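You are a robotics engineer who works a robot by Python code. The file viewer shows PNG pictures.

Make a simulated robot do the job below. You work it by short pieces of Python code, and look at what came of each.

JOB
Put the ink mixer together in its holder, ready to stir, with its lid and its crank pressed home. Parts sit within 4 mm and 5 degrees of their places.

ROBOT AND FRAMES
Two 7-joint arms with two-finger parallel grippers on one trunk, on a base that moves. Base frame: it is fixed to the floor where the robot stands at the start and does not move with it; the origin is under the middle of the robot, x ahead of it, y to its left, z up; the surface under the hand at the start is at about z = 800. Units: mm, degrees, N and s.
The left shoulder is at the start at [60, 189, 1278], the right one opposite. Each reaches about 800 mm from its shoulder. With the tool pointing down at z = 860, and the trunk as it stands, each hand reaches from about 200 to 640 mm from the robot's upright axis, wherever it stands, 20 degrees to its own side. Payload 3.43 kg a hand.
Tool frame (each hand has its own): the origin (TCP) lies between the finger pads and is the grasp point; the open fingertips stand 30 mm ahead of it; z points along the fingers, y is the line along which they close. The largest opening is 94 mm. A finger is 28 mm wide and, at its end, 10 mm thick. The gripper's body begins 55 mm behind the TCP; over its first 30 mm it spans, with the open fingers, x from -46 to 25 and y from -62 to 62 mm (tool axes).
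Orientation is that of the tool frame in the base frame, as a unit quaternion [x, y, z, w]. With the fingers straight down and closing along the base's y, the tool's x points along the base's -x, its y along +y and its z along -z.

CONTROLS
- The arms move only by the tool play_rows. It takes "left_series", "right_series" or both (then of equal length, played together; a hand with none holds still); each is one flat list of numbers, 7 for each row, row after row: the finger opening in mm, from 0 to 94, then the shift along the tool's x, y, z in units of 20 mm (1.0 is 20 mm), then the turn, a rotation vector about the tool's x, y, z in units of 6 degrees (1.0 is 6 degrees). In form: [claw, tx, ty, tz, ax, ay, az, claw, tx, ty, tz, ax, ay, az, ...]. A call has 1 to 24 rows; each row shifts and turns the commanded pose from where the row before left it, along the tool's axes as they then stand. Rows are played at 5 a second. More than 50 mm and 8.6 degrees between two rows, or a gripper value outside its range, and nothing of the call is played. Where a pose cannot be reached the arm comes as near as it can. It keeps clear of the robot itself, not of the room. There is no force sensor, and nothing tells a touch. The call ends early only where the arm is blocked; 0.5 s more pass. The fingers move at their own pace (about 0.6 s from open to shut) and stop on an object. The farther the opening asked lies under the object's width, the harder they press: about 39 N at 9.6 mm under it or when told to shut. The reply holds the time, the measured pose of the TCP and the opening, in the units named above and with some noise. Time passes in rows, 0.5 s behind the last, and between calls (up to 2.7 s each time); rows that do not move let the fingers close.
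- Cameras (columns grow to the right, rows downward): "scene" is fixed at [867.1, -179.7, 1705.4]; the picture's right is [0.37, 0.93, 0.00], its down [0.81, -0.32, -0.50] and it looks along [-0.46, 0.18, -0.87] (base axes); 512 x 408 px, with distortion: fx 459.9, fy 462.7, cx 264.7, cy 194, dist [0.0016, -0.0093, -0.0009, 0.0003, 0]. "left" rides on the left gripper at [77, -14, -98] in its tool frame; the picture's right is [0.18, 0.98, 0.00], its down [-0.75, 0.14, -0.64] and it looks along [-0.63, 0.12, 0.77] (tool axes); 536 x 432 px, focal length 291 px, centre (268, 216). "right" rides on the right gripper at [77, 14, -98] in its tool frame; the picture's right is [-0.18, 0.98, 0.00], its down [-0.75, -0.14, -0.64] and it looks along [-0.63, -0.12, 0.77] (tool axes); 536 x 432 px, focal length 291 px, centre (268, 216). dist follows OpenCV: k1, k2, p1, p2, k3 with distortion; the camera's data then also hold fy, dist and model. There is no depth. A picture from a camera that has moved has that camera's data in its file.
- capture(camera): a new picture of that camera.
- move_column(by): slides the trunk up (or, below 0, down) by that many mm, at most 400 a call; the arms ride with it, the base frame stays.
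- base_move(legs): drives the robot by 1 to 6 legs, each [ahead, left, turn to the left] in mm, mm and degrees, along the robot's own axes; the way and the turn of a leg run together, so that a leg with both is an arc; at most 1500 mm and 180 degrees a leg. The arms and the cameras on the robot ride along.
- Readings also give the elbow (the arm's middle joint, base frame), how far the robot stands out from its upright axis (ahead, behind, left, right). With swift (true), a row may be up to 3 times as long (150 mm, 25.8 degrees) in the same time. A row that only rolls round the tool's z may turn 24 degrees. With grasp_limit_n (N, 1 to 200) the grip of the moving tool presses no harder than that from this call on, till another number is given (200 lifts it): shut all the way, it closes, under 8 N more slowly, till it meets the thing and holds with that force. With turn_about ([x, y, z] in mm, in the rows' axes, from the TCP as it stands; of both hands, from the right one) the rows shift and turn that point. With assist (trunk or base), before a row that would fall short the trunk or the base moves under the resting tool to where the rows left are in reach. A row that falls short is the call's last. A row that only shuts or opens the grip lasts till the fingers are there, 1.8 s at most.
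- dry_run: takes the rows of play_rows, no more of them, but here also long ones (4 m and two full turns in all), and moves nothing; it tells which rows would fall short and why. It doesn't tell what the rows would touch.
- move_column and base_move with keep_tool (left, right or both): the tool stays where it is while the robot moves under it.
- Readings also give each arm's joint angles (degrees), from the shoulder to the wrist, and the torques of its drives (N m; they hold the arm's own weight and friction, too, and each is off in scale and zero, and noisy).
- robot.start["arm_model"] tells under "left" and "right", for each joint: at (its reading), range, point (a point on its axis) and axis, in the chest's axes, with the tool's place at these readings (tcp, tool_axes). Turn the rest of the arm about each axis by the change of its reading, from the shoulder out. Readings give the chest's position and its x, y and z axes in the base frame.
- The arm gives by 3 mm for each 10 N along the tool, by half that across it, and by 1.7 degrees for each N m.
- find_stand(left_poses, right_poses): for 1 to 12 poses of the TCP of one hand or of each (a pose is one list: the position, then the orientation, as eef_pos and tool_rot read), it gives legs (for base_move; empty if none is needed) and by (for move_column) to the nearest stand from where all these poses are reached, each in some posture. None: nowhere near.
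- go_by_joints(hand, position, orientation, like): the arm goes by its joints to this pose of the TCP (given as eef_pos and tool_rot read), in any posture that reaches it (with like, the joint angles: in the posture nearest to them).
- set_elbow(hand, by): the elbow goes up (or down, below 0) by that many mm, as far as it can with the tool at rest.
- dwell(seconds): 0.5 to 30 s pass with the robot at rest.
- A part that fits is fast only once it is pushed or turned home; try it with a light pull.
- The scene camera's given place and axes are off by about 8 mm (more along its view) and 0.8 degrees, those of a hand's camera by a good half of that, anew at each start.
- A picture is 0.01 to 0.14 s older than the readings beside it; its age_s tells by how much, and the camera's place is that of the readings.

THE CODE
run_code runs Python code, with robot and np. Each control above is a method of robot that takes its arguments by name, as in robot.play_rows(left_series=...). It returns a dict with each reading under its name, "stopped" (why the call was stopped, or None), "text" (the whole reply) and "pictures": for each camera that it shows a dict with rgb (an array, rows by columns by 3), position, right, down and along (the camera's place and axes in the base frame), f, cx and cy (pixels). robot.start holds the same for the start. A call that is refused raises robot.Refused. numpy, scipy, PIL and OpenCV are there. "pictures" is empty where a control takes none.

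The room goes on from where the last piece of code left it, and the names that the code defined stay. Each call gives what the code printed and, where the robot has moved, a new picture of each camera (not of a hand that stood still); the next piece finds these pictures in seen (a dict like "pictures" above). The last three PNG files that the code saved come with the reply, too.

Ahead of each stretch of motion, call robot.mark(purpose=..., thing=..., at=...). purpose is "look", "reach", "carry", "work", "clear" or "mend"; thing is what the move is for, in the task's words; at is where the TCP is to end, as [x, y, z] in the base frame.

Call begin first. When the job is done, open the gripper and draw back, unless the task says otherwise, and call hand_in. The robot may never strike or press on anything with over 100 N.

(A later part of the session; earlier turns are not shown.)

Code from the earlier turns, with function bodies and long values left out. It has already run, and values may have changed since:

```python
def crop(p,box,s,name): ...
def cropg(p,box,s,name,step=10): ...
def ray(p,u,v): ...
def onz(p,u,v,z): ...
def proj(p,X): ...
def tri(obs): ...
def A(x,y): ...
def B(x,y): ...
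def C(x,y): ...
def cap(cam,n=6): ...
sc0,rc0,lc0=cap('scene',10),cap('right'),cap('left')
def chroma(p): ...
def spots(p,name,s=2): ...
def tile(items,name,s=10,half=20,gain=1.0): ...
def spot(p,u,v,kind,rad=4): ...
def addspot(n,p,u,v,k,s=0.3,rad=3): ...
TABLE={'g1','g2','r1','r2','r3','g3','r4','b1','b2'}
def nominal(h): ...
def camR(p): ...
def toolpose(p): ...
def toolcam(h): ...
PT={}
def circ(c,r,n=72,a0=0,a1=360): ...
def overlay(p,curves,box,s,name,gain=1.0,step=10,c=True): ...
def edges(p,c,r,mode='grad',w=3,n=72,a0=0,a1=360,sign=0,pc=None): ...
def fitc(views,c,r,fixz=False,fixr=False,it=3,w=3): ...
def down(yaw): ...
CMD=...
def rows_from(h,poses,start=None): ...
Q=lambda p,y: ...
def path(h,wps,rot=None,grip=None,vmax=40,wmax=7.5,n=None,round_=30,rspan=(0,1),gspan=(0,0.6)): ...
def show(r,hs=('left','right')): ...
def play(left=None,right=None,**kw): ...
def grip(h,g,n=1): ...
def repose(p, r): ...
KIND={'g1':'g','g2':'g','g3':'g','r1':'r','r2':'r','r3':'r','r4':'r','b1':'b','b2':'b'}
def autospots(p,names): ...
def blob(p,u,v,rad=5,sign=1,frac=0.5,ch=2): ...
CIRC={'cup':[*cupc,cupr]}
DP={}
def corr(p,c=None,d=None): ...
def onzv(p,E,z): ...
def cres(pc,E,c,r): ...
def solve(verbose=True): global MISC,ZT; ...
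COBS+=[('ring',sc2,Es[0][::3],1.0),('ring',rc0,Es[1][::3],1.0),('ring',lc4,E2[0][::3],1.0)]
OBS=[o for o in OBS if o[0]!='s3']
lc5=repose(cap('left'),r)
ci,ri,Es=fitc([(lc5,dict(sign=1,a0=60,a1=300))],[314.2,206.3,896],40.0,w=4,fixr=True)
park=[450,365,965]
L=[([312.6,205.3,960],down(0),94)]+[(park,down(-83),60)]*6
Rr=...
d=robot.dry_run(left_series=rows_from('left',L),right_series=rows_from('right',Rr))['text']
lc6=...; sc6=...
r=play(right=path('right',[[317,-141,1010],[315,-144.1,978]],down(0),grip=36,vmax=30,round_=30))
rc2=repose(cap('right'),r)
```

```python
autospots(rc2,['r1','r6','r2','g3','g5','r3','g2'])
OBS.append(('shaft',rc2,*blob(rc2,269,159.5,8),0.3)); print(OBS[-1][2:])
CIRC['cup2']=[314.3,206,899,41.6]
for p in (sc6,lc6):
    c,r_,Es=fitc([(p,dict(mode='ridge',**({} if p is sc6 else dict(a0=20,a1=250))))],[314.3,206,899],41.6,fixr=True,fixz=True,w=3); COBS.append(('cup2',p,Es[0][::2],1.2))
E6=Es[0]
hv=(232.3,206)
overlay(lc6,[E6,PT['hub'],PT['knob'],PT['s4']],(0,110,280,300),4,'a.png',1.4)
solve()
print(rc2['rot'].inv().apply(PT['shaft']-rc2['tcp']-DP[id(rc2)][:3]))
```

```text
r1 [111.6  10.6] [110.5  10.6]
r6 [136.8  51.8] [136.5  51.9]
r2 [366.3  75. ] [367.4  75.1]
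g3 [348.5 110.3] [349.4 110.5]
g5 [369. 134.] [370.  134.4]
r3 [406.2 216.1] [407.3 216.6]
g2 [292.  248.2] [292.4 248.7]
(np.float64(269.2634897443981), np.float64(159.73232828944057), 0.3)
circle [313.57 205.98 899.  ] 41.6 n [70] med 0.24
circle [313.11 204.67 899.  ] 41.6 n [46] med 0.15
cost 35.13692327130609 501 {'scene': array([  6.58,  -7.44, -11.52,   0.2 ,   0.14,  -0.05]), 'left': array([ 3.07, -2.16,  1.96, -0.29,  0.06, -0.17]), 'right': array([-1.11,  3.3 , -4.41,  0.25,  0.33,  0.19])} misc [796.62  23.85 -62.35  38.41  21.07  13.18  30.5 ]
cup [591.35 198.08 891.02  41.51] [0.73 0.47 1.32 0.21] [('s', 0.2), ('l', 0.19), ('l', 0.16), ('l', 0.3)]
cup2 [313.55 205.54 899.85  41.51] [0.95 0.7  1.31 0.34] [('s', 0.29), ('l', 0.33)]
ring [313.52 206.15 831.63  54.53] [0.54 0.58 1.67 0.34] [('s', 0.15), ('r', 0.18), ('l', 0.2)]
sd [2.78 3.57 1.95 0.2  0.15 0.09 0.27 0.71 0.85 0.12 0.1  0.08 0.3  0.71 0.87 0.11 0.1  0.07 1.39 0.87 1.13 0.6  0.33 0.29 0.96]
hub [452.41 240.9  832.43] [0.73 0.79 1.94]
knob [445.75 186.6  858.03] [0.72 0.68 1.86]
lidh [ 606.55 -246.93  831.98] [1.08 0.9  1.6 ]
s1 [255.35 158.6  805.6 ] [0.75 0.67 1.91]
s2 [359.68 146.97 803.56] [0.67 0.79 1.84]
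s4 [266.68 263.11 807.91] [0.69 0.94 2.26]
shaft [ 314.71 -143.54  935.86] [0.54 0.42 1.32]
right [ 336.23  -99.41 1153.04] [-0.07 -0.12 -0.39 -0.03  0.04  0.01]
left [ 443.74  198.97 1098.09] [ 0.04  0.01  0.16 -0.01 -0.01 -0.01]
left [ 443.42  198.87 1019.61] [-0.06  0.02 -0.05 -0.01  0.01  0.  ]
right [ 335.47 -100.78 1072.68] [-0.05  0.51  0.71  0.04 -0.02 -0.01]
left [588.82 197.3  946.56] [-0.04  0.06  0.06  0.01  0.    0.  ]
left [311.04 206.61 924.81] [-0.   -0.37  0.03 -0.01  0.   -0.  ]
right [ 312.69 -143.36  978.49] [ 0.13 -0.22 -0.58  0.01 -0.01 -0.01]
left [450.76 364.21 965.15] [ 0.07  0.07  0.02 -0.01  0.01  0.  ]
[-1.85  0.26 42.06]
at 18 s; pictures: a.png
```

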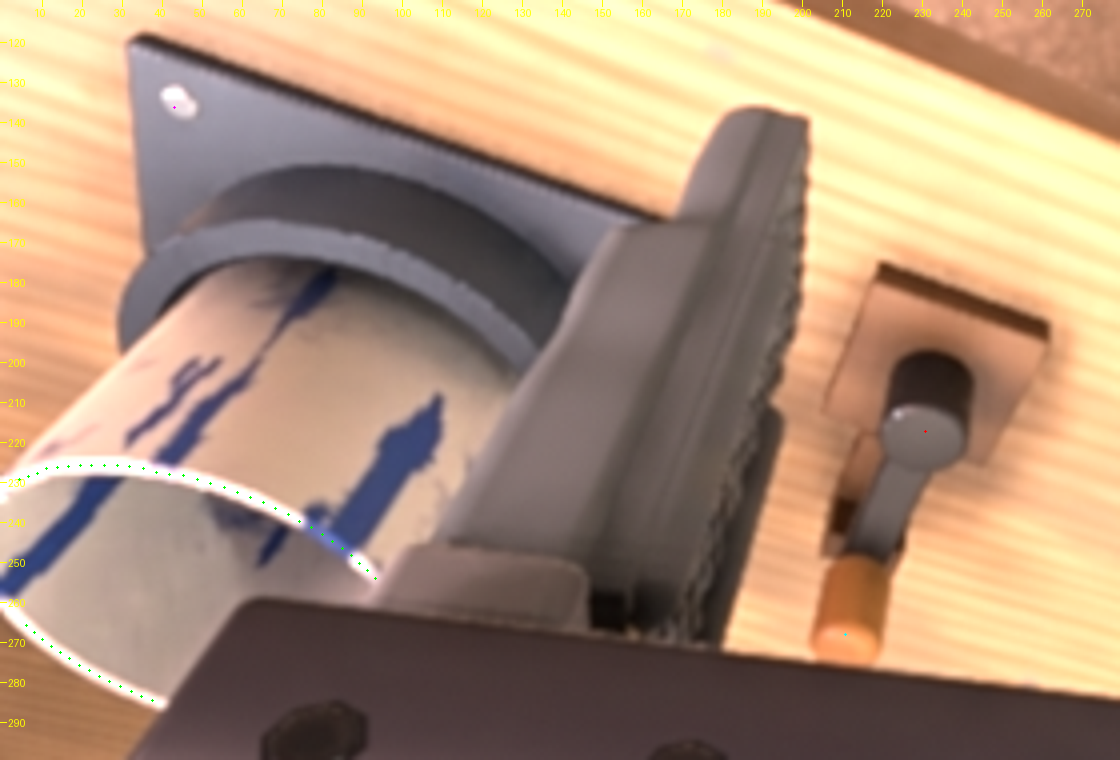

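```python
robot.mark(purpose='reach',thing='mixer paddle',at=[314.7,-143.5,924])
pp=path('right',[[315.8,-143.9,924]],vmax=20)
pp+=[(pp[-1][0],pp[-1][1],36),(pp[-1][0],pp[-1][1],0)]
r=play(right=pp,grasp_limit_n=30)
rc3=repose(cap('right'),r)
overlay(rc3,[circ(PT['shaft'],3),circ([*PT['shaft'][:2],ZT],35)],(190,40,350,270),4,'a.png',1.3)
```

```text
t 20.8 stopped None chest [2.4, 0.9, 1195.6]
right: cmd [ 315.8 -143.9  924. ] read [ 314.4 -144.2  925.5] drot [-0.11 -0.    0.11] w 8.8
   q [-10.0, 21.7, 36.4, 119.8, -3.2, 2.2, 13.1] tau [0.23, -9.29, -6.39, -1.14, 0.04, 0.08, -0.03]
right cam-read [ 1.  -0.5 -1.6] [0.04 0.11 0.07]
at 21 s; pictures: scene, right, a.png
```

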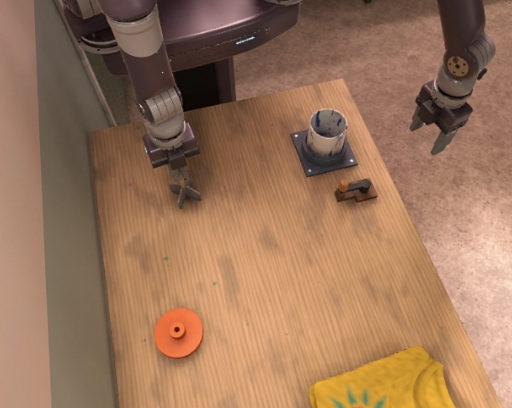

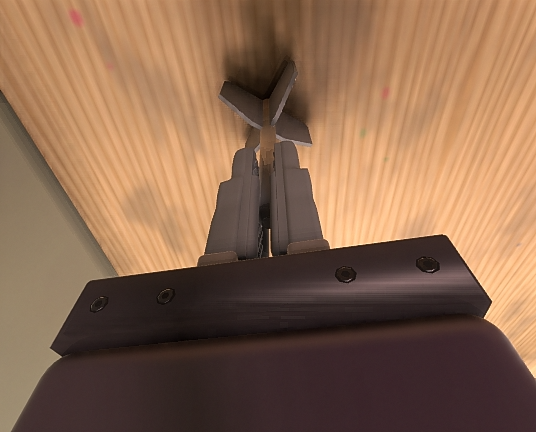

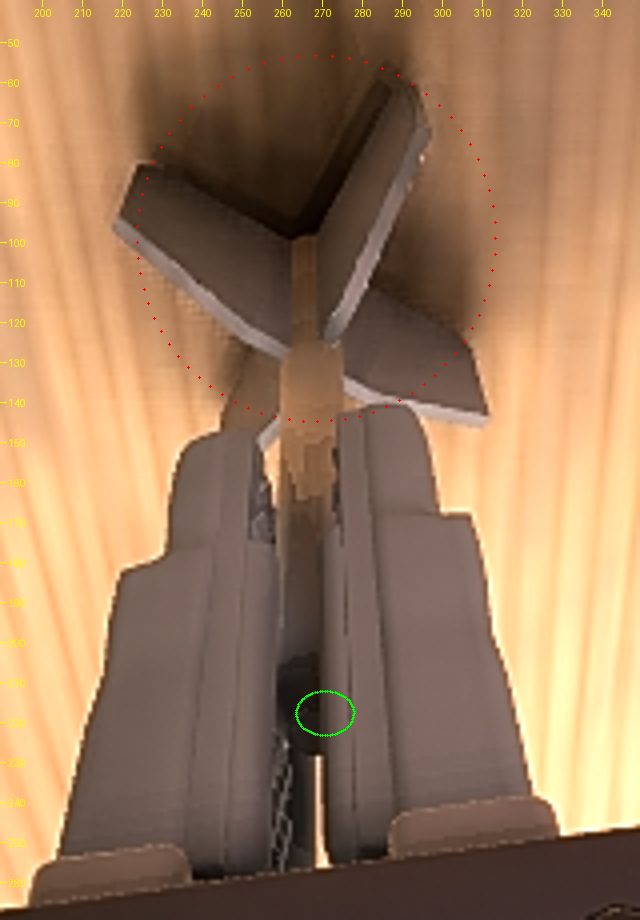

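```python
robot.mark(purpose='carry',thing='mixer paddle',at=[313.6,205.6,936])
pp=path('right',[[315.8,-143.9,990],[315,60,1062],[314,205.5,1062],[314,205.5,1042]],vmax=40,round_=50)
print(len(pp),robot.dry_run(right_series=rows_from('right',pp))['text'])
r=play(right=pp)
rc4=repose(cap('right'),r); sc7=cap('scene')
overlay(rc4,[circ(CIRC['cup2'][:3],40),circ(CIRC['ring'][:3],54.5),np.array([PT[k] for k in ('s1','s2','s4')])],(170,0,370,200),5,'a.png',1.3)
```

```text
13 every row is in reach
t 23.8 stopped None chest [2.8, 2.7, 1198.6]
right: cmd [ 314.   205.5 1042. ] read [ 312.8  205.2 1041. ] drot [ 0.   -0.11  0.11] w 8.9
   q [-57.4, 38.8, 9.9, 83.0, -0.1, 48.3, 57.4] tau [-0.45, -15.2, -9.16, -4.48, 0.07, -0.07, -0.01]
right cam-read [ 1.2 -0.3  0.1] [-0.02  0.27 -0.02]
at 24 s; pictures: scene, right, a.png
```

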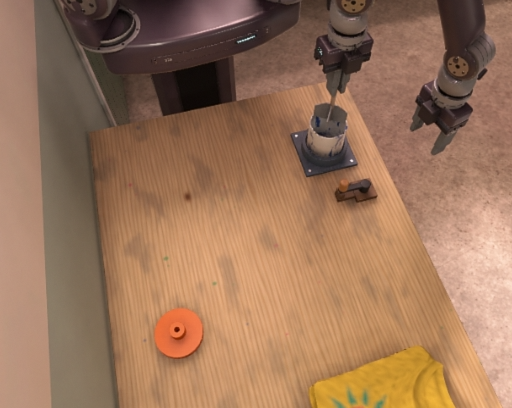

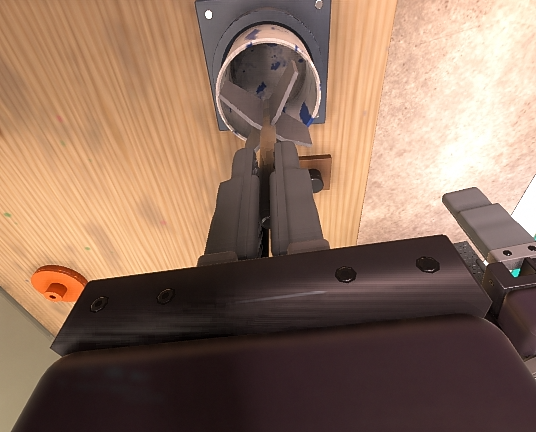

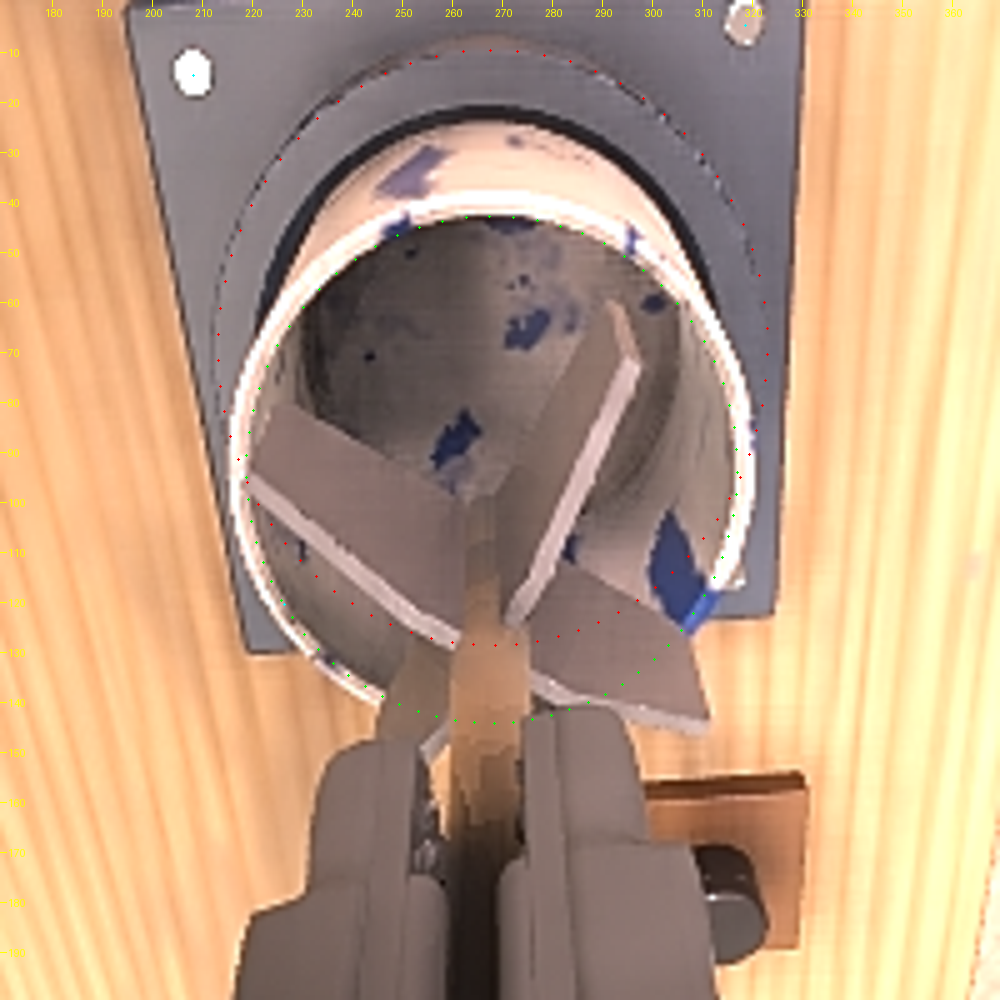

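```python
OBS+=[('s1',rc4,*blob(rc4,207.5,14,8),0.5),('s4',rc4,318.2,3.8,0.8)]
c,r_,Ei=fitc([(rc4,dict(sign=1,a0=65,a1=320))],CIRC['cup2'][:3],40,fixr=True,w=2)
CIRC['cup2i']=[*c,40]; COBS.append(('cup2i',rc4,Ei[0][::2],1.0))
c,r_,Es=fitc([(rc4,dict(mode='ridge',a0=65,a1=320))],CIRC['cup2'][:3],41.5,fixr=True,w=2); COBS.append(('cup2',rc4,Es[0][::2],1.2))
solve(False)
tl=tri([(corr(rc2),228.3,75.8),(corr(rc0),202.8,25.2)]);tr=tri([(corr(rc2),305,117.5),(corr(rc0),255.3,56.5)]);print(tl,tr)
zb=(tl[0][2]+tr[0][2])/2
t2=np.array([onz(corr(rc2),*uv,zb) for uv in ((228.3,75.8),(305,117.5),(291.5,54),(249.3,133.3))]);print(t2,t2.mean(0),(t2[0]+t2[1])/2)
dz=rc4['tcp'][2]-rc3['tcp'][2]
t4=np.array([onz(corr(rc4),*uv,zb+dz) for uv in ((218.5,95.5),(311,143.5),(296.3,72.5))]);print(t4,(t4[:3]-t2[:3]).mean(0)+t2.mean(0), rc4['tcp']+DP[id(rc4)][:3])
cropg(sc7,(160,170,220,220),12,'a.png')
```

```text
circle [313.64 205.49 897.93] 40.0 n [61] med 0.12
circle [312.21 205.65 902.44] 41.5 n [70] med 0.12
cost 42.39135595874087 577 {'scene': array([  6.3 ,  -7.06, -11.24,   0.23,   0.15,  -0.06]), 'left': array([ 3.15, -2.19,  1.91, -0.3 ,  0.03, -0.17]), 'right': array([-1.16,  3.25, -4.43,  0.22,  0.34,  0.2 ])} misc [796.91  24.   -62.43  38.34  21.03  13.19  30.49]
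cup [591.23 197.97 891.22  41.48] [0.69 0.44 1.3  0.2 ] [('s', 0.21), ('l', 0.19), ('l', 0.16), ('l', 0.31)]
cup2 [313.21 205.43 899.9   41.79] [0.53 0.42 1.19 0.19] [('s', 0.22), ('l', 0.36), ('r', 0.14)]
cup2i [ 15207.8   -2263.82 -46091.96   7716.19] [108.87  99.58  36.48  34.76] [('r', 0.23)]
ring [313.45 206.04 831.91  54.55] [0.51 0.52 1.6  0.31] [('s', 0.14), ('r', 0.18), ('l', 0.22)]
(array([ 292.1, -171.8,  830. ]), [[0.4, -0.2], [-0.3, 0.1]]) (array([ 337.7, -115.2,  829.3]), [[-0.0, 0.0], [0.0, -0.0]])
[[ 292.22 -172.24  829.65]
 [ 337.51 -115.19  829.65]
 [ 286.08 -120.29  829.65]
 [ 342.77 -166.55  829.65]] [ 314.65 -143.57  829.65] [ 314.87 -143.72  829.65]
[[291.18 176.17 945.58]
 [336.7  233.23 945.58]
 [286.68 228.41 945.58]] [314.23 204.94 945.58] [ 313.33  205.05 1040.99]
at 24 s; pictures: a.png
```

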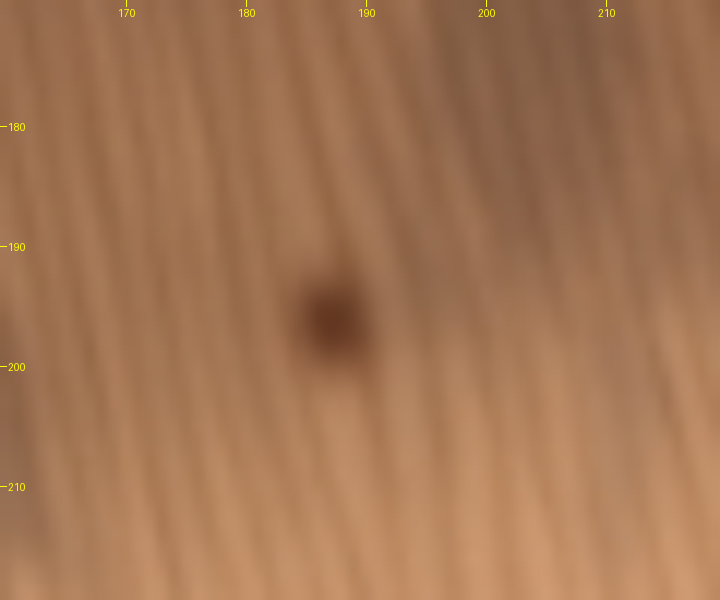

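```python
COBS=[o for o in COBS if o[0]!='cup2i']; CIRC.pop('cup2i')
robot.mark(purpose='carry',thing='mixer paddle',at=[312.6,205.6,936])
pp=path('right',[[313.2,206,1030],[313.2,206,947]],vmax=18,round_=5)
pp=pp[:-1]+[(np.array([313.2,206,z]),pp[-1][1],0) for z in (945,940,936.5,934.5)]
r=play(right=pp)
rc5=repose(cap('right'),r)
c,r_,Ei=fitc([(rc5,dict(sign=1,a0=90,a1=270))],CIRC['cup2'][:3],40,fixr=True,w=3)
overlay(rc5,[Ei[0]],(150,60,390,280),4,'a.png',1.3)
```

```text
t 26.5 stopped None chest [2.5, 2.8, 1198.7]
right: cmd [313.2 206.  934.5] read [312.3 207.6 936. ] drot [-0.11 -0.    0.  ] w 8.9
   q [-57.5, 49.6, 14.8, 79.1, 0.0, 36.5, 57.5] tau [-0.79, -14.69, -8.32, -3.46, -0.04, -0.17, -0.01]
right cam-read [ 1.2 -1.2  0.2] [0.01 0.15 0.19]
circle [313.89 206.65 899.22] 40.0 n [71] med 0.11
at 26 s; pictures: scene, right, a.png
```

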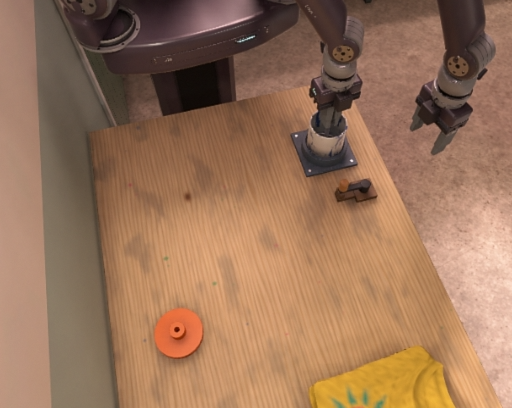

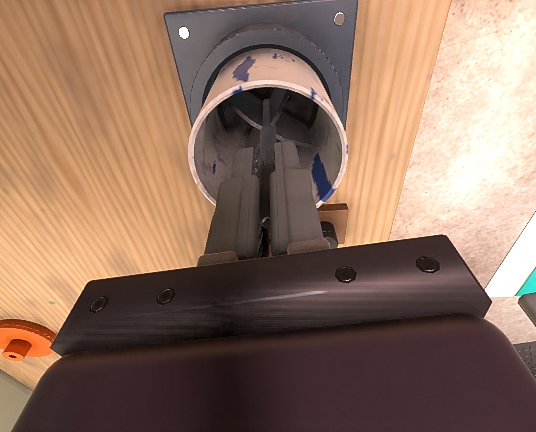

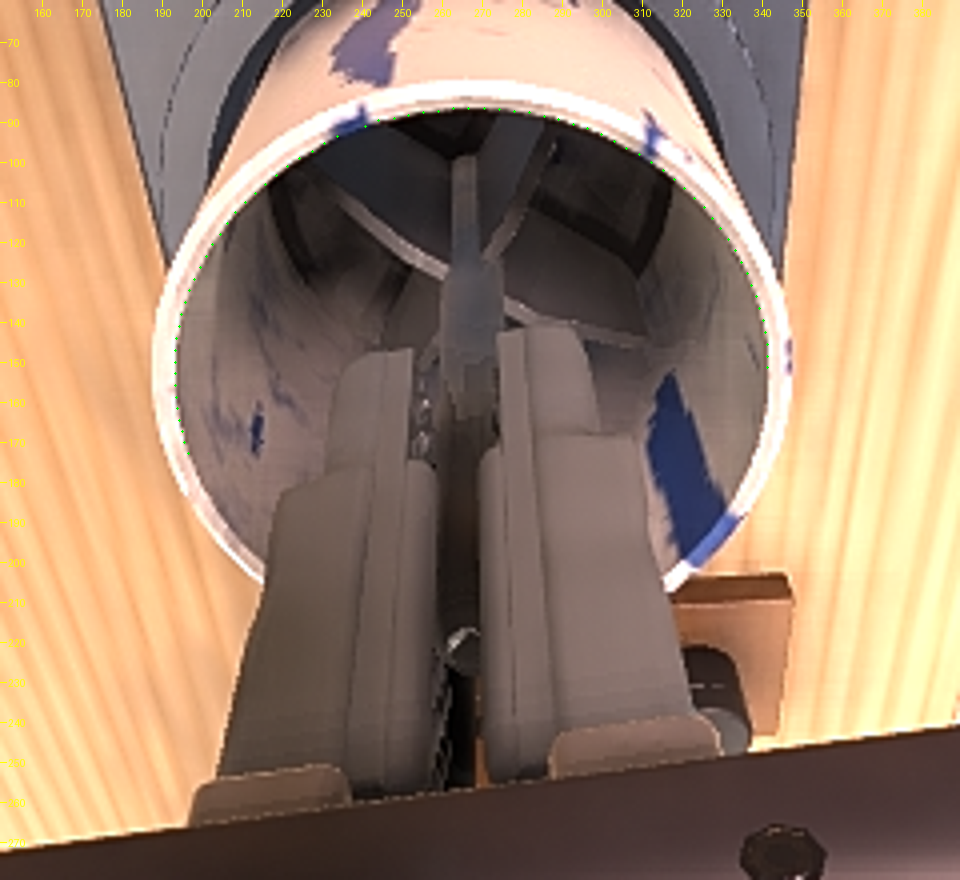

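```python
robot.mark(purpose='clear',thing='mixer paddle',at=[313.3,205.6,995])
a=np.array([313.4,205.6,933.3]); r0=CMD['right'][1]
pp=[(a,r0,0),(a,r0,0),(a,r0,40)]
CM=CMD['right']; CMD['right']=[a,r0,40]
pp+=path('right',[[313.4,205.6,995]],vmax=25,grip=50); CMD['right']=CM
r=play(right=pp)
rc6=repose(cap('right'),r); sc8=cap('scene',10)
c,r_,Ei=fitc([(rc6,dict(sign=1,a0=70,a1=290))],CIRC['cup2'][:3],40,fixr=True,w=3)
overlay(rc6,[Ei[0],circ([c[0],c[1],c[2]+47],3)],(190,40,350,200),6,'a.png',1.3)
overlay(sc8,[circ([313.3,205.5,947],3)],(280,80,370,185),9,'b.png',1.2)
```

```text
t 28.8 stopped None chest [2.7, 2.9, 1198.6]
right: cmd [313.4 205.6 995. ] read [312.5 205.7 996.2] drot [ 0.   -0.    0.11] w 50.3
   q [-57.4, 42.3, 13.0, 82.2, 0.0, 42.3, 57.4] tau [-0.23, -14.71, -9.13, -4.29, 0.01, 0.02, -0.01]
right cam-read [-0.6 -1.9  0.1] [ 0.09  0.06 -0.02]
circle [314.06 205.79 899.47] 40.0 n [71] med 0.12
at 29 s; pictures: scene, right, a.png, b.png
```

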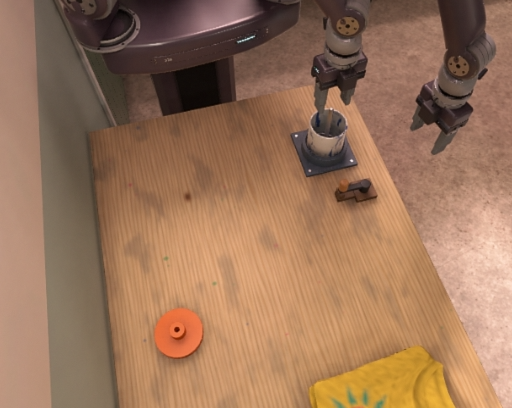

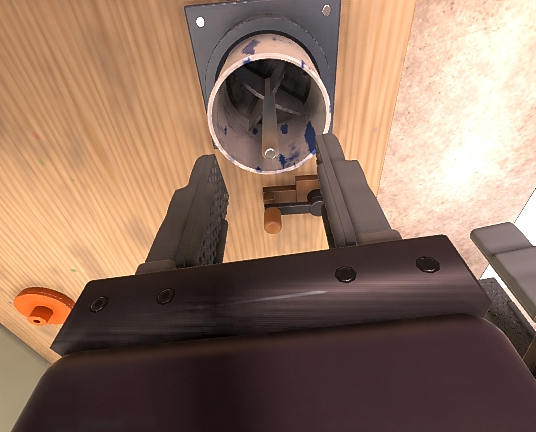

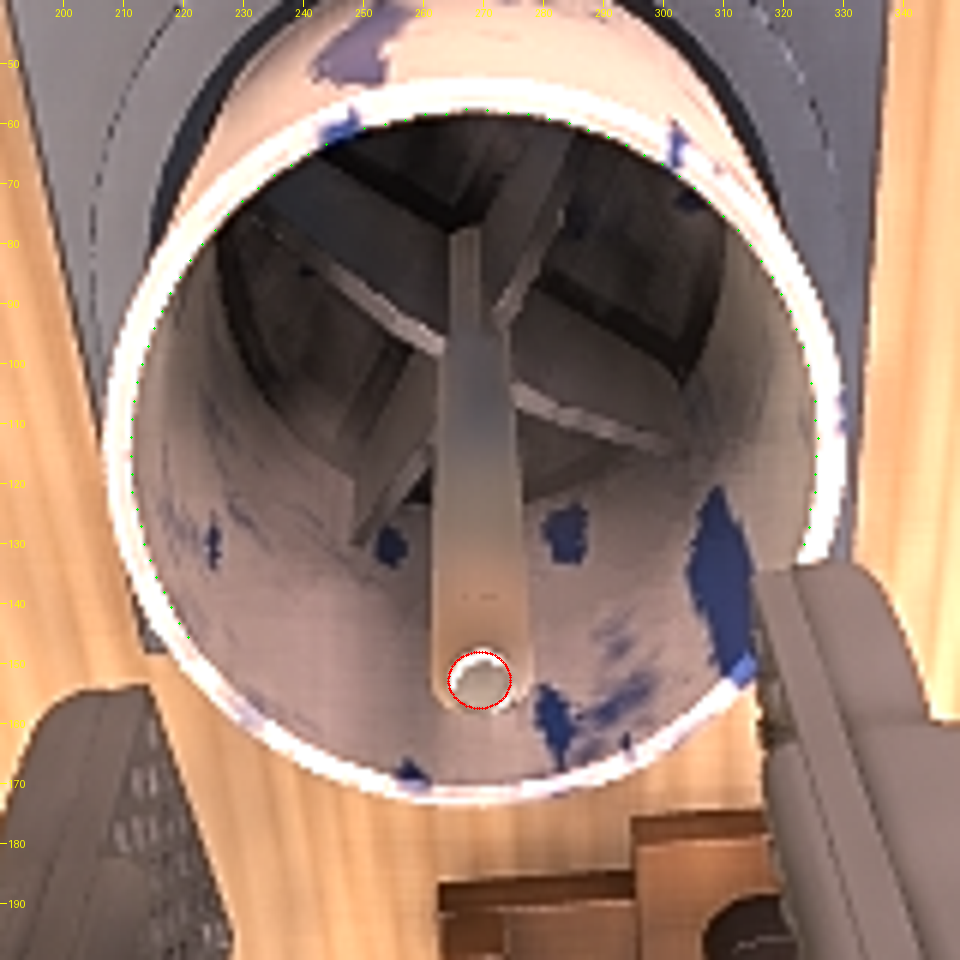

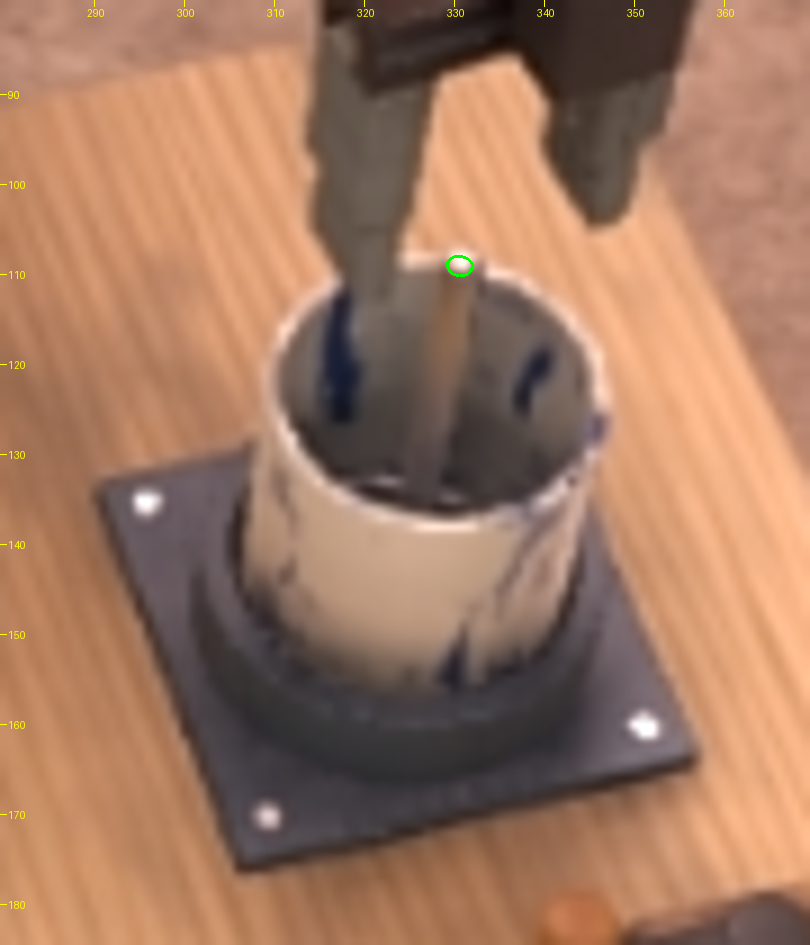

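```python
robot.mark(purpose='reach',thing='mixer lid',at=[606.6,-247,843])
pp=path('right',[[370,118,998],[600,-236,935],[607.4,-247,886]],vmax=45,round_=60)
print(len(pp),robot.dry_run(right_series=rows_from('right',pp))['text'])
r=play(right=pp)
rc7=repose(cap('right'),r)
overlay(rc7,[circ(PT['lidh'],14),circ([*PT['lidh'][:2],811],46.7),circ(PT['lidh'],5.5)],(170,50,370,240),5,'a.png',1.0)
```

```text
15 every row is in reach
t 32.4 stopped None chest [2.4, -0.5, 1198.4]
right: cmd [ 607.4 -247.   886. ] read [ 605.  -250.   887.9] drot [ 0.   -0.    0.11] w 50.3
   q [6.4, 73.6, 6.0, 49.8, 0.1, 50.6, -6.5] tau [-0.6, -18.37, -9.76, -4.41, -0.05, -0.07, 0.03]
right cam-read [ 0.3  0.2 -0.6] [0.05 0.15 0.05]
at 32 s; pictures: scene, right, a.png
```

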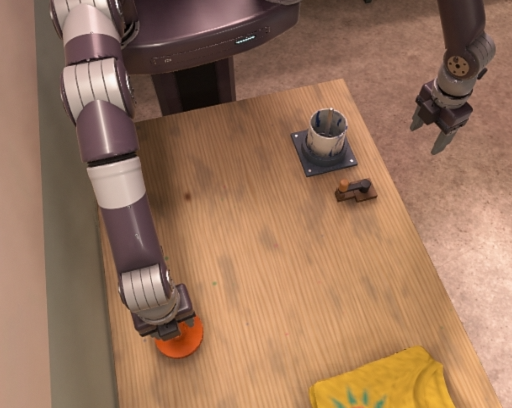

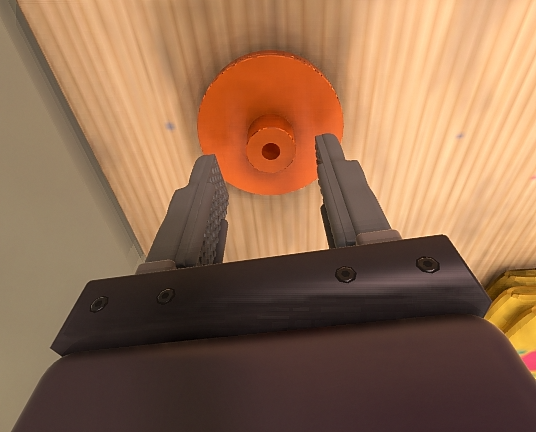

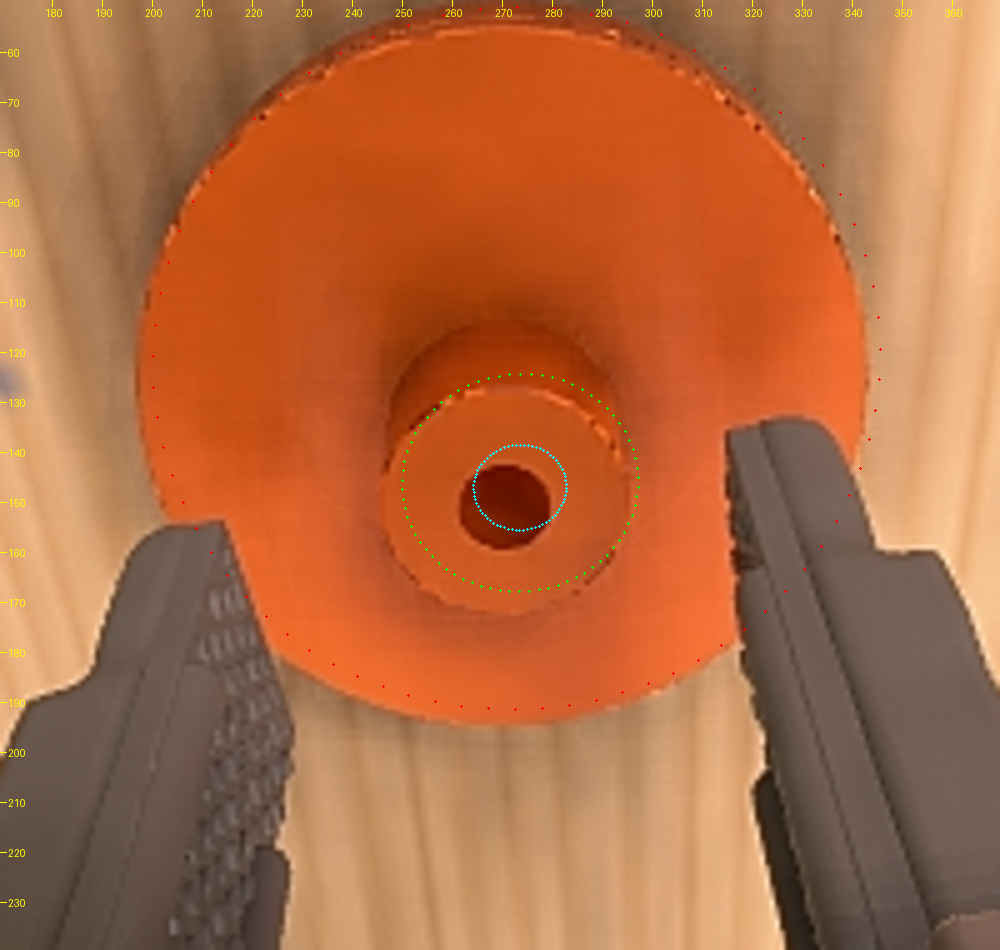

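```python
autospots(rc7,['b2']); KIND['b4']='b';TABLE.add('b4')
print(addspot('b4',sc0,144,340,'b',0.5,2),addspot('b4',rc7,170,126,'b',0.6,4))
ch,rh,Eh=fitc([(rc7,dict(sign=1))],[608.7,-248.7,832],5.5,fixz=True,w=3)
OBS.append(('lidh',rc7,*proj(corr(rc7),ch)[0],0.3))
cl,rl,El=fitc([(rc7,dict(sign=1,a0=70,a1=105)),(rc7,dict(sign=1,a0=255,a1=290)),(rc7,dict(sign=1,a0=-30,a1=30))],[608.7,-248.7,811],46.7,fixz=True,w=3)
# the cup and the shaft in the holder, from the last close views
for p in (rc5,rc6):
    OBS+=[('s1',p,*blob(p,*proj(corr(p),PT['s1'])[0],9),0.6)]
CIRC['cup2i']=[313.6,205.6,899.5,40]
for p,a0 in ((rc4,65),(rc5,90),(rc6,70)):
    c,r_,Ei=fitc([(p,dict(sign=1,a0=a0,a1=360-a0))],CIRC['cup2'][:3],40,fixr=True,w=3); COBS.append(('cup2i',p,Ei[0][::3],1.0))
OBS+=[('shaft2',rc6,269.8,153.1,0.4),('shaft2',sc8,330.6,108.7,0.5)]
solve()
print('lid in tool',rc7['rot'].inv().apply(PT['lidh']-rc7['tcp']-DP[id(rc7)][:3]))
```

```text
b2 [457.5 134.8] [459.5 135.7]
[144.5 340. ] [169.3 126. ]
circle [ 608.78 -249.12  832.  ] 5.53 n [72] med 0.12
circle [ 608.34 -249.13  811.  ] 47.42 n [71, 55, 68] med 0.37
circle [313.91 205.41 898.12] 40.0 n [61] med 0.11
circle [313.89 206.65 899.22] 40.0 n [71] med 0.11
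circle [314.06 205.79 899.47] 40.0 n [71] med 0.12
cost 54.56603946613578 650 {'scene': array([  6.31,  -7.55, -13.37,   0.18,   0.15,  -0.05]), 'left': array([ 3.11, -2.45,  1.86, -0.4 ,  0.03, -0.19]), 'right': array([-1.06,  3.01, -4.53,  0.14,  0.3 ,  0.21])} misc [797.06  23.95 -62.26  38.51  21.12  13.22  30.5 ]
cup [591.7  197.97 891.21  41.56] [0.64 0.43 1.27 0.19] [('s', 0.15), ('l', 0.2), ('l', 0.14), ('l', 0.33)]
cup2 [313.39 205.68 900.14  41.78] [0.49 0.38 1.18 0.19] [('s', 0.19), ('l', 0.38), ('r', 0.14)]
cup2i [314.77 205.65 897.48  40.46] [1.25 0.39 2.91 0.61] [('r', 0.38), ('r', 0.16), ('r', 0.07)]
ring [313.74 206.05 831.84  54.69] [0.49 0.49 1.56 0.3 ] [('s', 0.13), ('r', 0.2), ('l', 0.24)]
sd [2.68 3.4  1.6  0.19 0.15 0.07 0.25 0.7  0.86 0.11 0.09 0.07 0.27 0.69 0.87 0.09 0.08 0.07 1.27 0.84 1.12 0.58 0.33 0.29 0.96]
hub [452.8  240.73 832.61] [0.68 0.75 1.82]
knob [446.09 186.43 858.22] [0.69 0.66 1.79]
lidh [ 607.93 -248.35  832.01] [0.87 0.59 1.6 ]
s1 [255.45 158.59 805.78] [0.52 0.48 1.64]
s2 [360.08 146.69 803.88] [0.64 0.76 1.75]
s4 [266.77 263.01 808.05] [0.58 0.69 2.03]
shaft [ 314.77 -143.77  936.11] [0.49 0.38 1.28]
shaft2 [313.29 206.1  947.9 ] [0.72 0.4  1.53]
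right [ 336.23  -99.41 1153.04] [-0.25 -0.18 -0.1  -0.03  0.05  0.02]
left [ 443.74  198.97 1098.09] [ 0.04 -0.05  0.13 -0.01 -0.01 -0.  ]
left [ 443.42  198.87 1019.61] [-0.01 -0.02  0.   -0.02  0.    0.01]
right [ 335.47 -100.78 1072.68] [-0.14  0.42  1.06  0.03 -0.02 -0.01]
left [588.82 197.3  946.56] [ 0.23  0.02  0.25  0.01 -0.01  0.  ]
left [311.04 206.61 924.81] [-0.01 -0.36  0.04 -0.01  0.   -0.  ]
right [ 312.69 -143.36  978.49] [ 0.2  -0.4  -0.32  0.   -0.01 -0.01]
right [ 313.1   205.11 1041.02] [ 0.36  0.27  0.01  0.01 -0.    0.  ]
right [ 605.08 -249.95  887.75] [-0.26  0.61 -1.   -0.    0.01 -0.02]
right [312.61 207.31 936.06] [ 0.01 -0.75 -0.02 -0.   -0.01  0.  ]
right [312.34 205.24 996.23] [-0.13  0.05 -0.02  0.01 -0.   -0.  ]
left [450.76 364.21 965.15] [-0.02  0.26 -0.06 -0.01  0.01 -0.01]
lid in tool [-3.18  0.96 54.73]
at 32 s; pictures: none, as the robot has not moved
```

```python
L0=PT['lidh']; pc=corr(rc7)
print('boss top edge',[np.linalg.norm(onz(pc,*uv,L0[2])[:2]-L0[:2]).round(2) for uv in ((270,126.5),(246.2,150),(295.5,148),(270,172.5))])
for z in (808,810,812,814):
    print(z,'boss base',np.linalg.norm(onz(pc,271,113.5,z)[:2]-L0[:2]).round(2),'rim',[np.linalg.norm(onz(pc,*uv,z)[:2]-L0[:2]).round(2) for uv in ((270,54.5),(196.7,125),(343,125),(270,194.7))])
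print('foot',np.linalg.norm(onz(pc,270,50.5,ZT)[:2]-L0[:2]))
```

```text
boss top edge [np.float64(15.17), np.float64(14.54), np.float64(14.86), np.float64(14.82)]
808 boss base 13.62 rim [np.float64(46.7), np.float64(47.83), np.float64(47.55), np.float64(49.14)]
810 boss base 14.36 rim [np.float64(47.08), np.float64(47.46), np.float64(47.12), np.float64(47.7)]
812 boss base 15.1 rim [np.float64(47.46), np.float64(47.11), np.float64(46.71), np.float64(46.27)]
814 boss base 15.84 rim [np.float64(47.84), np.float64(46.77), np.float64(46.31), np.float64(44.84)]
foot 46.70691805862059
at 32 s; pictures: none, as the robot has not moved
```

```python
robot.mark(purpose='reach',thing='mixer lid',at=[608,-248.4,843.5])
pp=path('right',[[610.4,-246.0,870],[610.4,-246.0,843]],vmax=15,round_=8)
pp+=[(pp[-1][0],pp[-1][1],50),(pp[-1][0],pp[-1][1],0)]
r=play(right=pp,grasp_limit_n=45)
rc8=repose(cap('right'),r)
overlay(rc8,[circ(PT['lidh'],14.8),circ([*PT['lidh'][:2],811],47.2),circ(PT['lidh'],5.5)],(160,60,380,270),4.5,'a.png',1.0)
```

```text
t 34.8 stopped None chest [2.1, -0.3, 1198.4]
right: cmd [ 610.4 -246.   843. ] read [ 609.7 -246.9  845.3] drot [ 0.   -0.11  0.11] w 27.9
   q [6.0, 82.6, 4.0, 42.3, 0.0, 50.9, -6.1] tau [-0.33, -15.93, -7.55, -3.15, 0.28, 0.02, -0.07]
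right cam-read [ 0.8 -0.4  0.1] [-0.12  0.05  0.05]
at 35 s; pictures: scene, right, a.png
```

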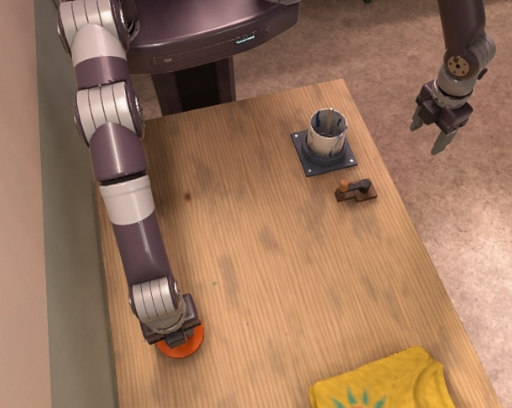

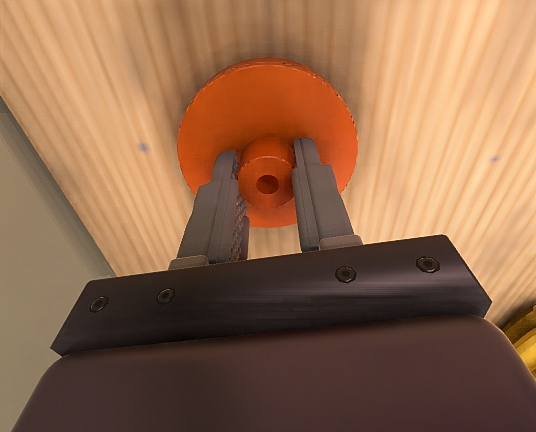

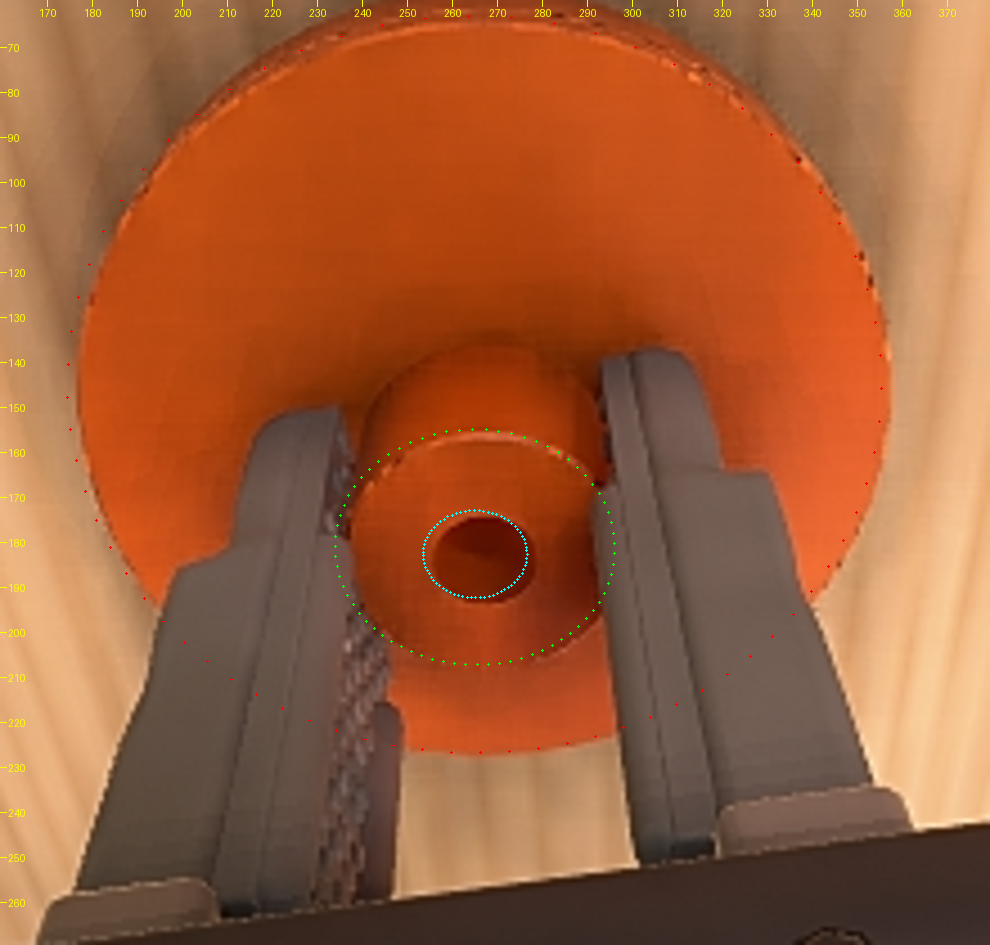

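```python
autospots(rc8,['b2','b4'])
ch,rh,Eh=fitc([(rc8,dict(sign=1))],[608.5,-247.4,832],5.53,fixz=True,w=3)
print('hole in tool',rc8['rot'].inv().apply(ch-rc8['tcp']))
robot.mark(purpose='carry',thing='mixer lid',at=[314.5,206,936])
pp=path('right',[[610.4,-246,900],[400,90,1020],[315.5,205.9,1020],[315.5,205.9,1006]],vmax=42,round_=45)
print(len(pp),robot.dry_run(right_series=rows_from('right',pp))['text'])
r=play(right=pp)
rc9=repose(cap('right'),r); sc9=cap('scene',10)
ch,rh,Eh=fitc([(rc9,dict(sign=1))],rc9['tcp']+rc9['rot'].apply(rc8['rot'].inv().apply(ch-rc8['tcp'])),5.53,fixz=True,w=3)
print('hole in tool',rc9['rot'].inv().apply(ch-rc9['tcp']))
overlay(rc9,[circ(CIRC['cup2'][:3],43),circ(CIRC['ring'][:3],54.7),np.array([PT[k] for k in ('s1','s4')]),Eh[0]],(160,0,380,240),4.2,'a.png',1.2)
overlay(sc9,[circ(PT['shaft2'],3),circ(ch+[0,0,-21],47.2),circ(ch+[0,0,-35],47.2)],(285,60,380,180),8,'b.png',1.2)
```

```text
b2 [492.8 158.6] [494.1 158.7]
b4 [143.6 147.1] [142.3 147.1]
circle [ 608.92 -247.48  832.  ] 5.53 n [72] med 0.12
hole in tool [ 1.   -0.45 13.33]
17 every row is in reach
t 38.7 stopped None chest [1.6, 1.8, 1199.4]
right: cmd [ 315.5  205.9 1006. ] read [ 314.3  205.6 1007.1] drot [ 0.   -0.    0.11] w 27.9
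   q [-57.3, 39.6, 16.3, 79.6, -0.2, 44.5, 57.3] tau [-0.76, -14.43, -9.76, -4.76, 0.04, 0.07, 0.04]
right cam-read [-1.1 -1.  -0.9] [-0.13  0.04  0.06]
circle [313.06 204.89 993.54] 5.55 n [72] med 0.11
hole in tool [ 0.97 -0.44 13.33]
at 39 s; pictures: scene, right, a.png, b.png
```

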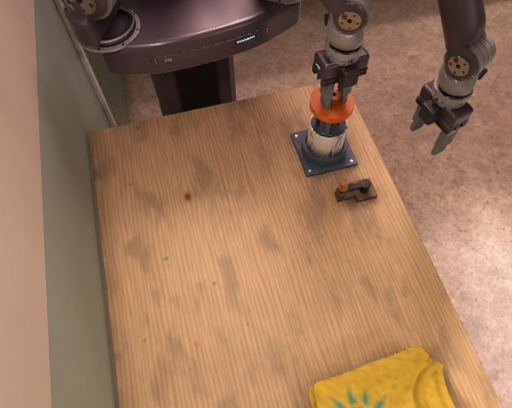

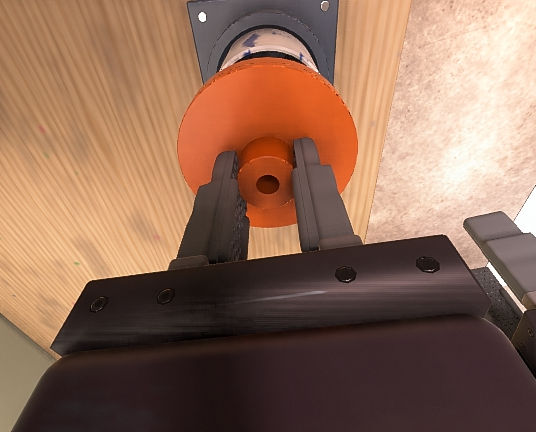

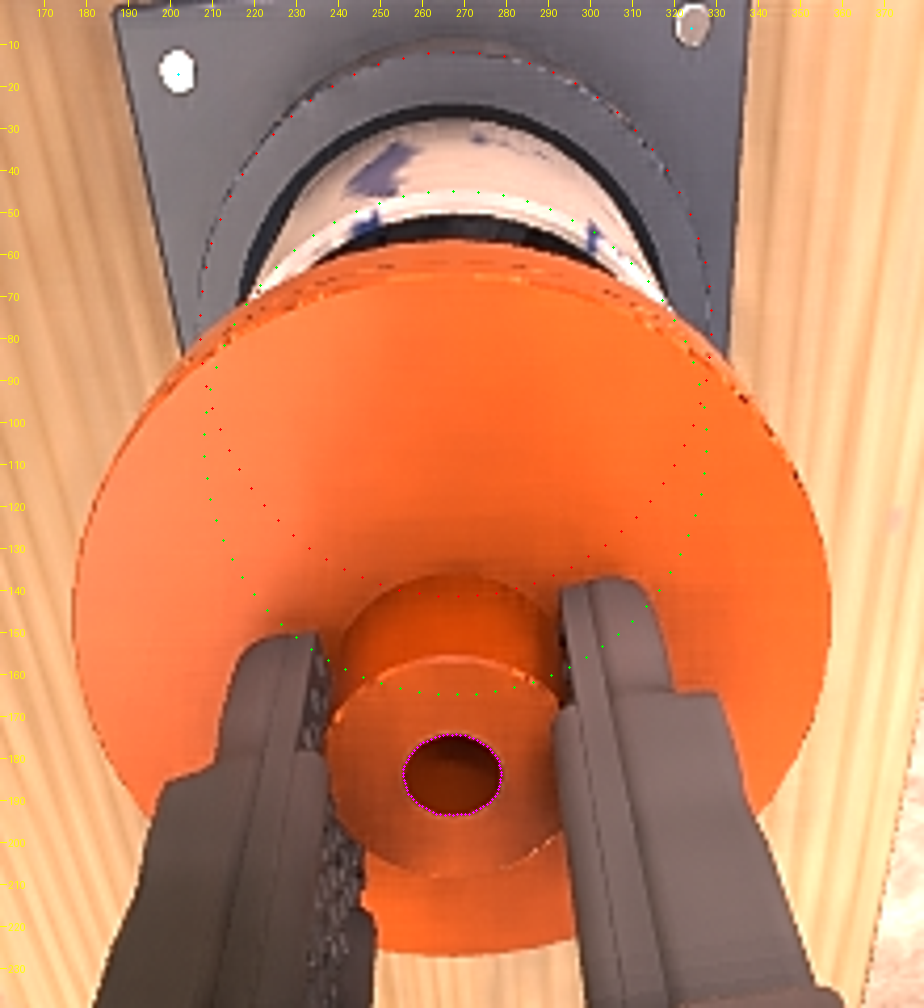

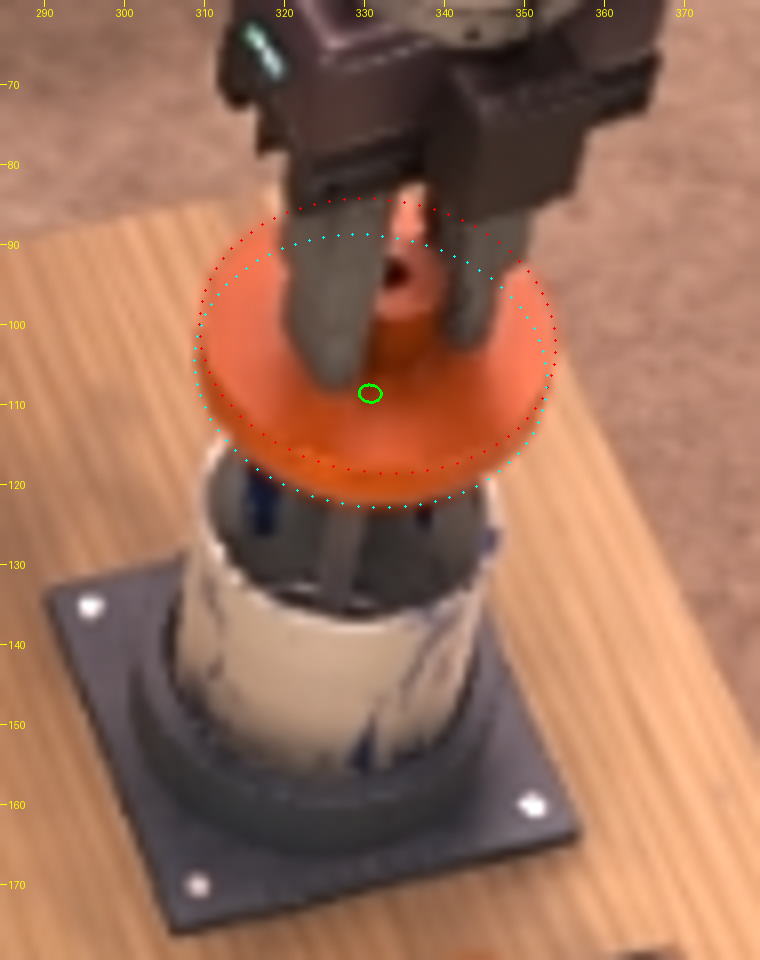

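```python
def ref(p,a=32):
    c1,_,_=fitc([(p,dict(sign=1,a0=180-a,a1=180+a))],[313.8,205.6,899.5],40,fixr=True,fixz=True,w=3)
    c2,_,_=fitc([(p,dict(sign=1,a0=125,a1=235))],[313.8,206,831.8],47,fixr=True,fixz=True,w=3)
    s1=onz(corr(p),*blob(p,*proj(corr(p),PT['s1'])[0],9),PT['s1'][2])
    return np.array([c1,c2,s1])
a6=ref(rc6); a9=ref(rc9); print(a9-a6)
sh6=onz(corr(rc6),269.8,153.1,947.3); print('shaft',sh6,sh6+(a9-a6).mean(0),'cup',a9[0],'hole',ch)
cl,rl,El=fitc([(rc9,dict(sign=1,a0=70,a1=110)),(rc9,dict(sign=1,a0=250,a1=290)),(rc9,dict(sign=1,a0=-15,a1=15)),(rc9,dict(sign=1,a0=110,a1=125))],ch+[0,0,-21],47.2,fixz=True,w=2)
```

```text
circle [313.95 205.83 899.5 ] 40.0 n [70] med 0.12
circle [314.44 205.21 831.8 ] 47.0 n [72] med 0.01
circle [313.48 205.78 899.5 ] 40.0 n [67] med 0.12
circle [314.04 205.35 831.8 ] 47.0 n [72] med 0.12
[[-0.47 -0.05  0.  ]
 [-0.4   0.14  0.  ]
 [-0.41  0.33  0.  ]]
shaft [313.61 206.07 947.3 ] [313.18 206.21 947.3 ] cup [313.48 205.78 899.5 ] hole [313.06 204.89 993.54]
circle [312.47 204.95 972.54] 47.27 n [72, 69, 70, 72] med 0.13
at 39 s; pictures: none, as the robot has not moved
```

```python
robot.mark(purpose='carry',thing='mixer lid',at=[314.6,206.3,937])
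r=play(right=path('right',[[316,206.8,1000],[316,206.8,977]],vmax=7,round_=3))
rc10=repose(cap('right'),r)
ch10,rh,Eh=fitc([(rc10,dict(sign=1))],rc10['tcp']+rc10['rot'].apply([.97,-.44,13.33]),5.53,fixz=True,w=3)
print('hole in tool',rc10['rot'].inv().apply(ch10-rc10['tcp']))
s1=onz(corr(rc10),*blob(rc10,*proj(corr(rc10),PT['s1'])[0],9),PT['s1'][2]); c2,_,_=fitc([(rc10,dict(sign=1,a0=135,a1=225))],[313.8,206,831.8],47,fixr=True,fixz=True,w=3)
print(s1-a6[2],c2-a6[1])
```

```text
t 40.4 stopped None chest [1.5, 2.0, 1199.4]
right: cmd [316.  206.8 977. ] read [316.5 207.3 977. ] drot [-0.23 -0.    0.11] w 27.9
   q [-57.1, 43.2, 17.4, 77.8, -0.2, 41.6, 57.2] tau [-0.17, -15.75, -9.38, -4.25, 0.0, -0.1, -0.01]
right cam-read [ 1.2 -0.1 -0.4] [0.15 0.   0.05]
circle [315.84 206.78 963.58] 5.54 n [72] med 0.01
hole in tool [ 0.96 -0.45 13.33]
circle [314.56 205.47 831.8 ] 47.0 n [72] med 0.12
[0.19 0.43 0.  ] [ 0.12  0.25 -0.  ]
at 40 s; pictures: scene, right
```

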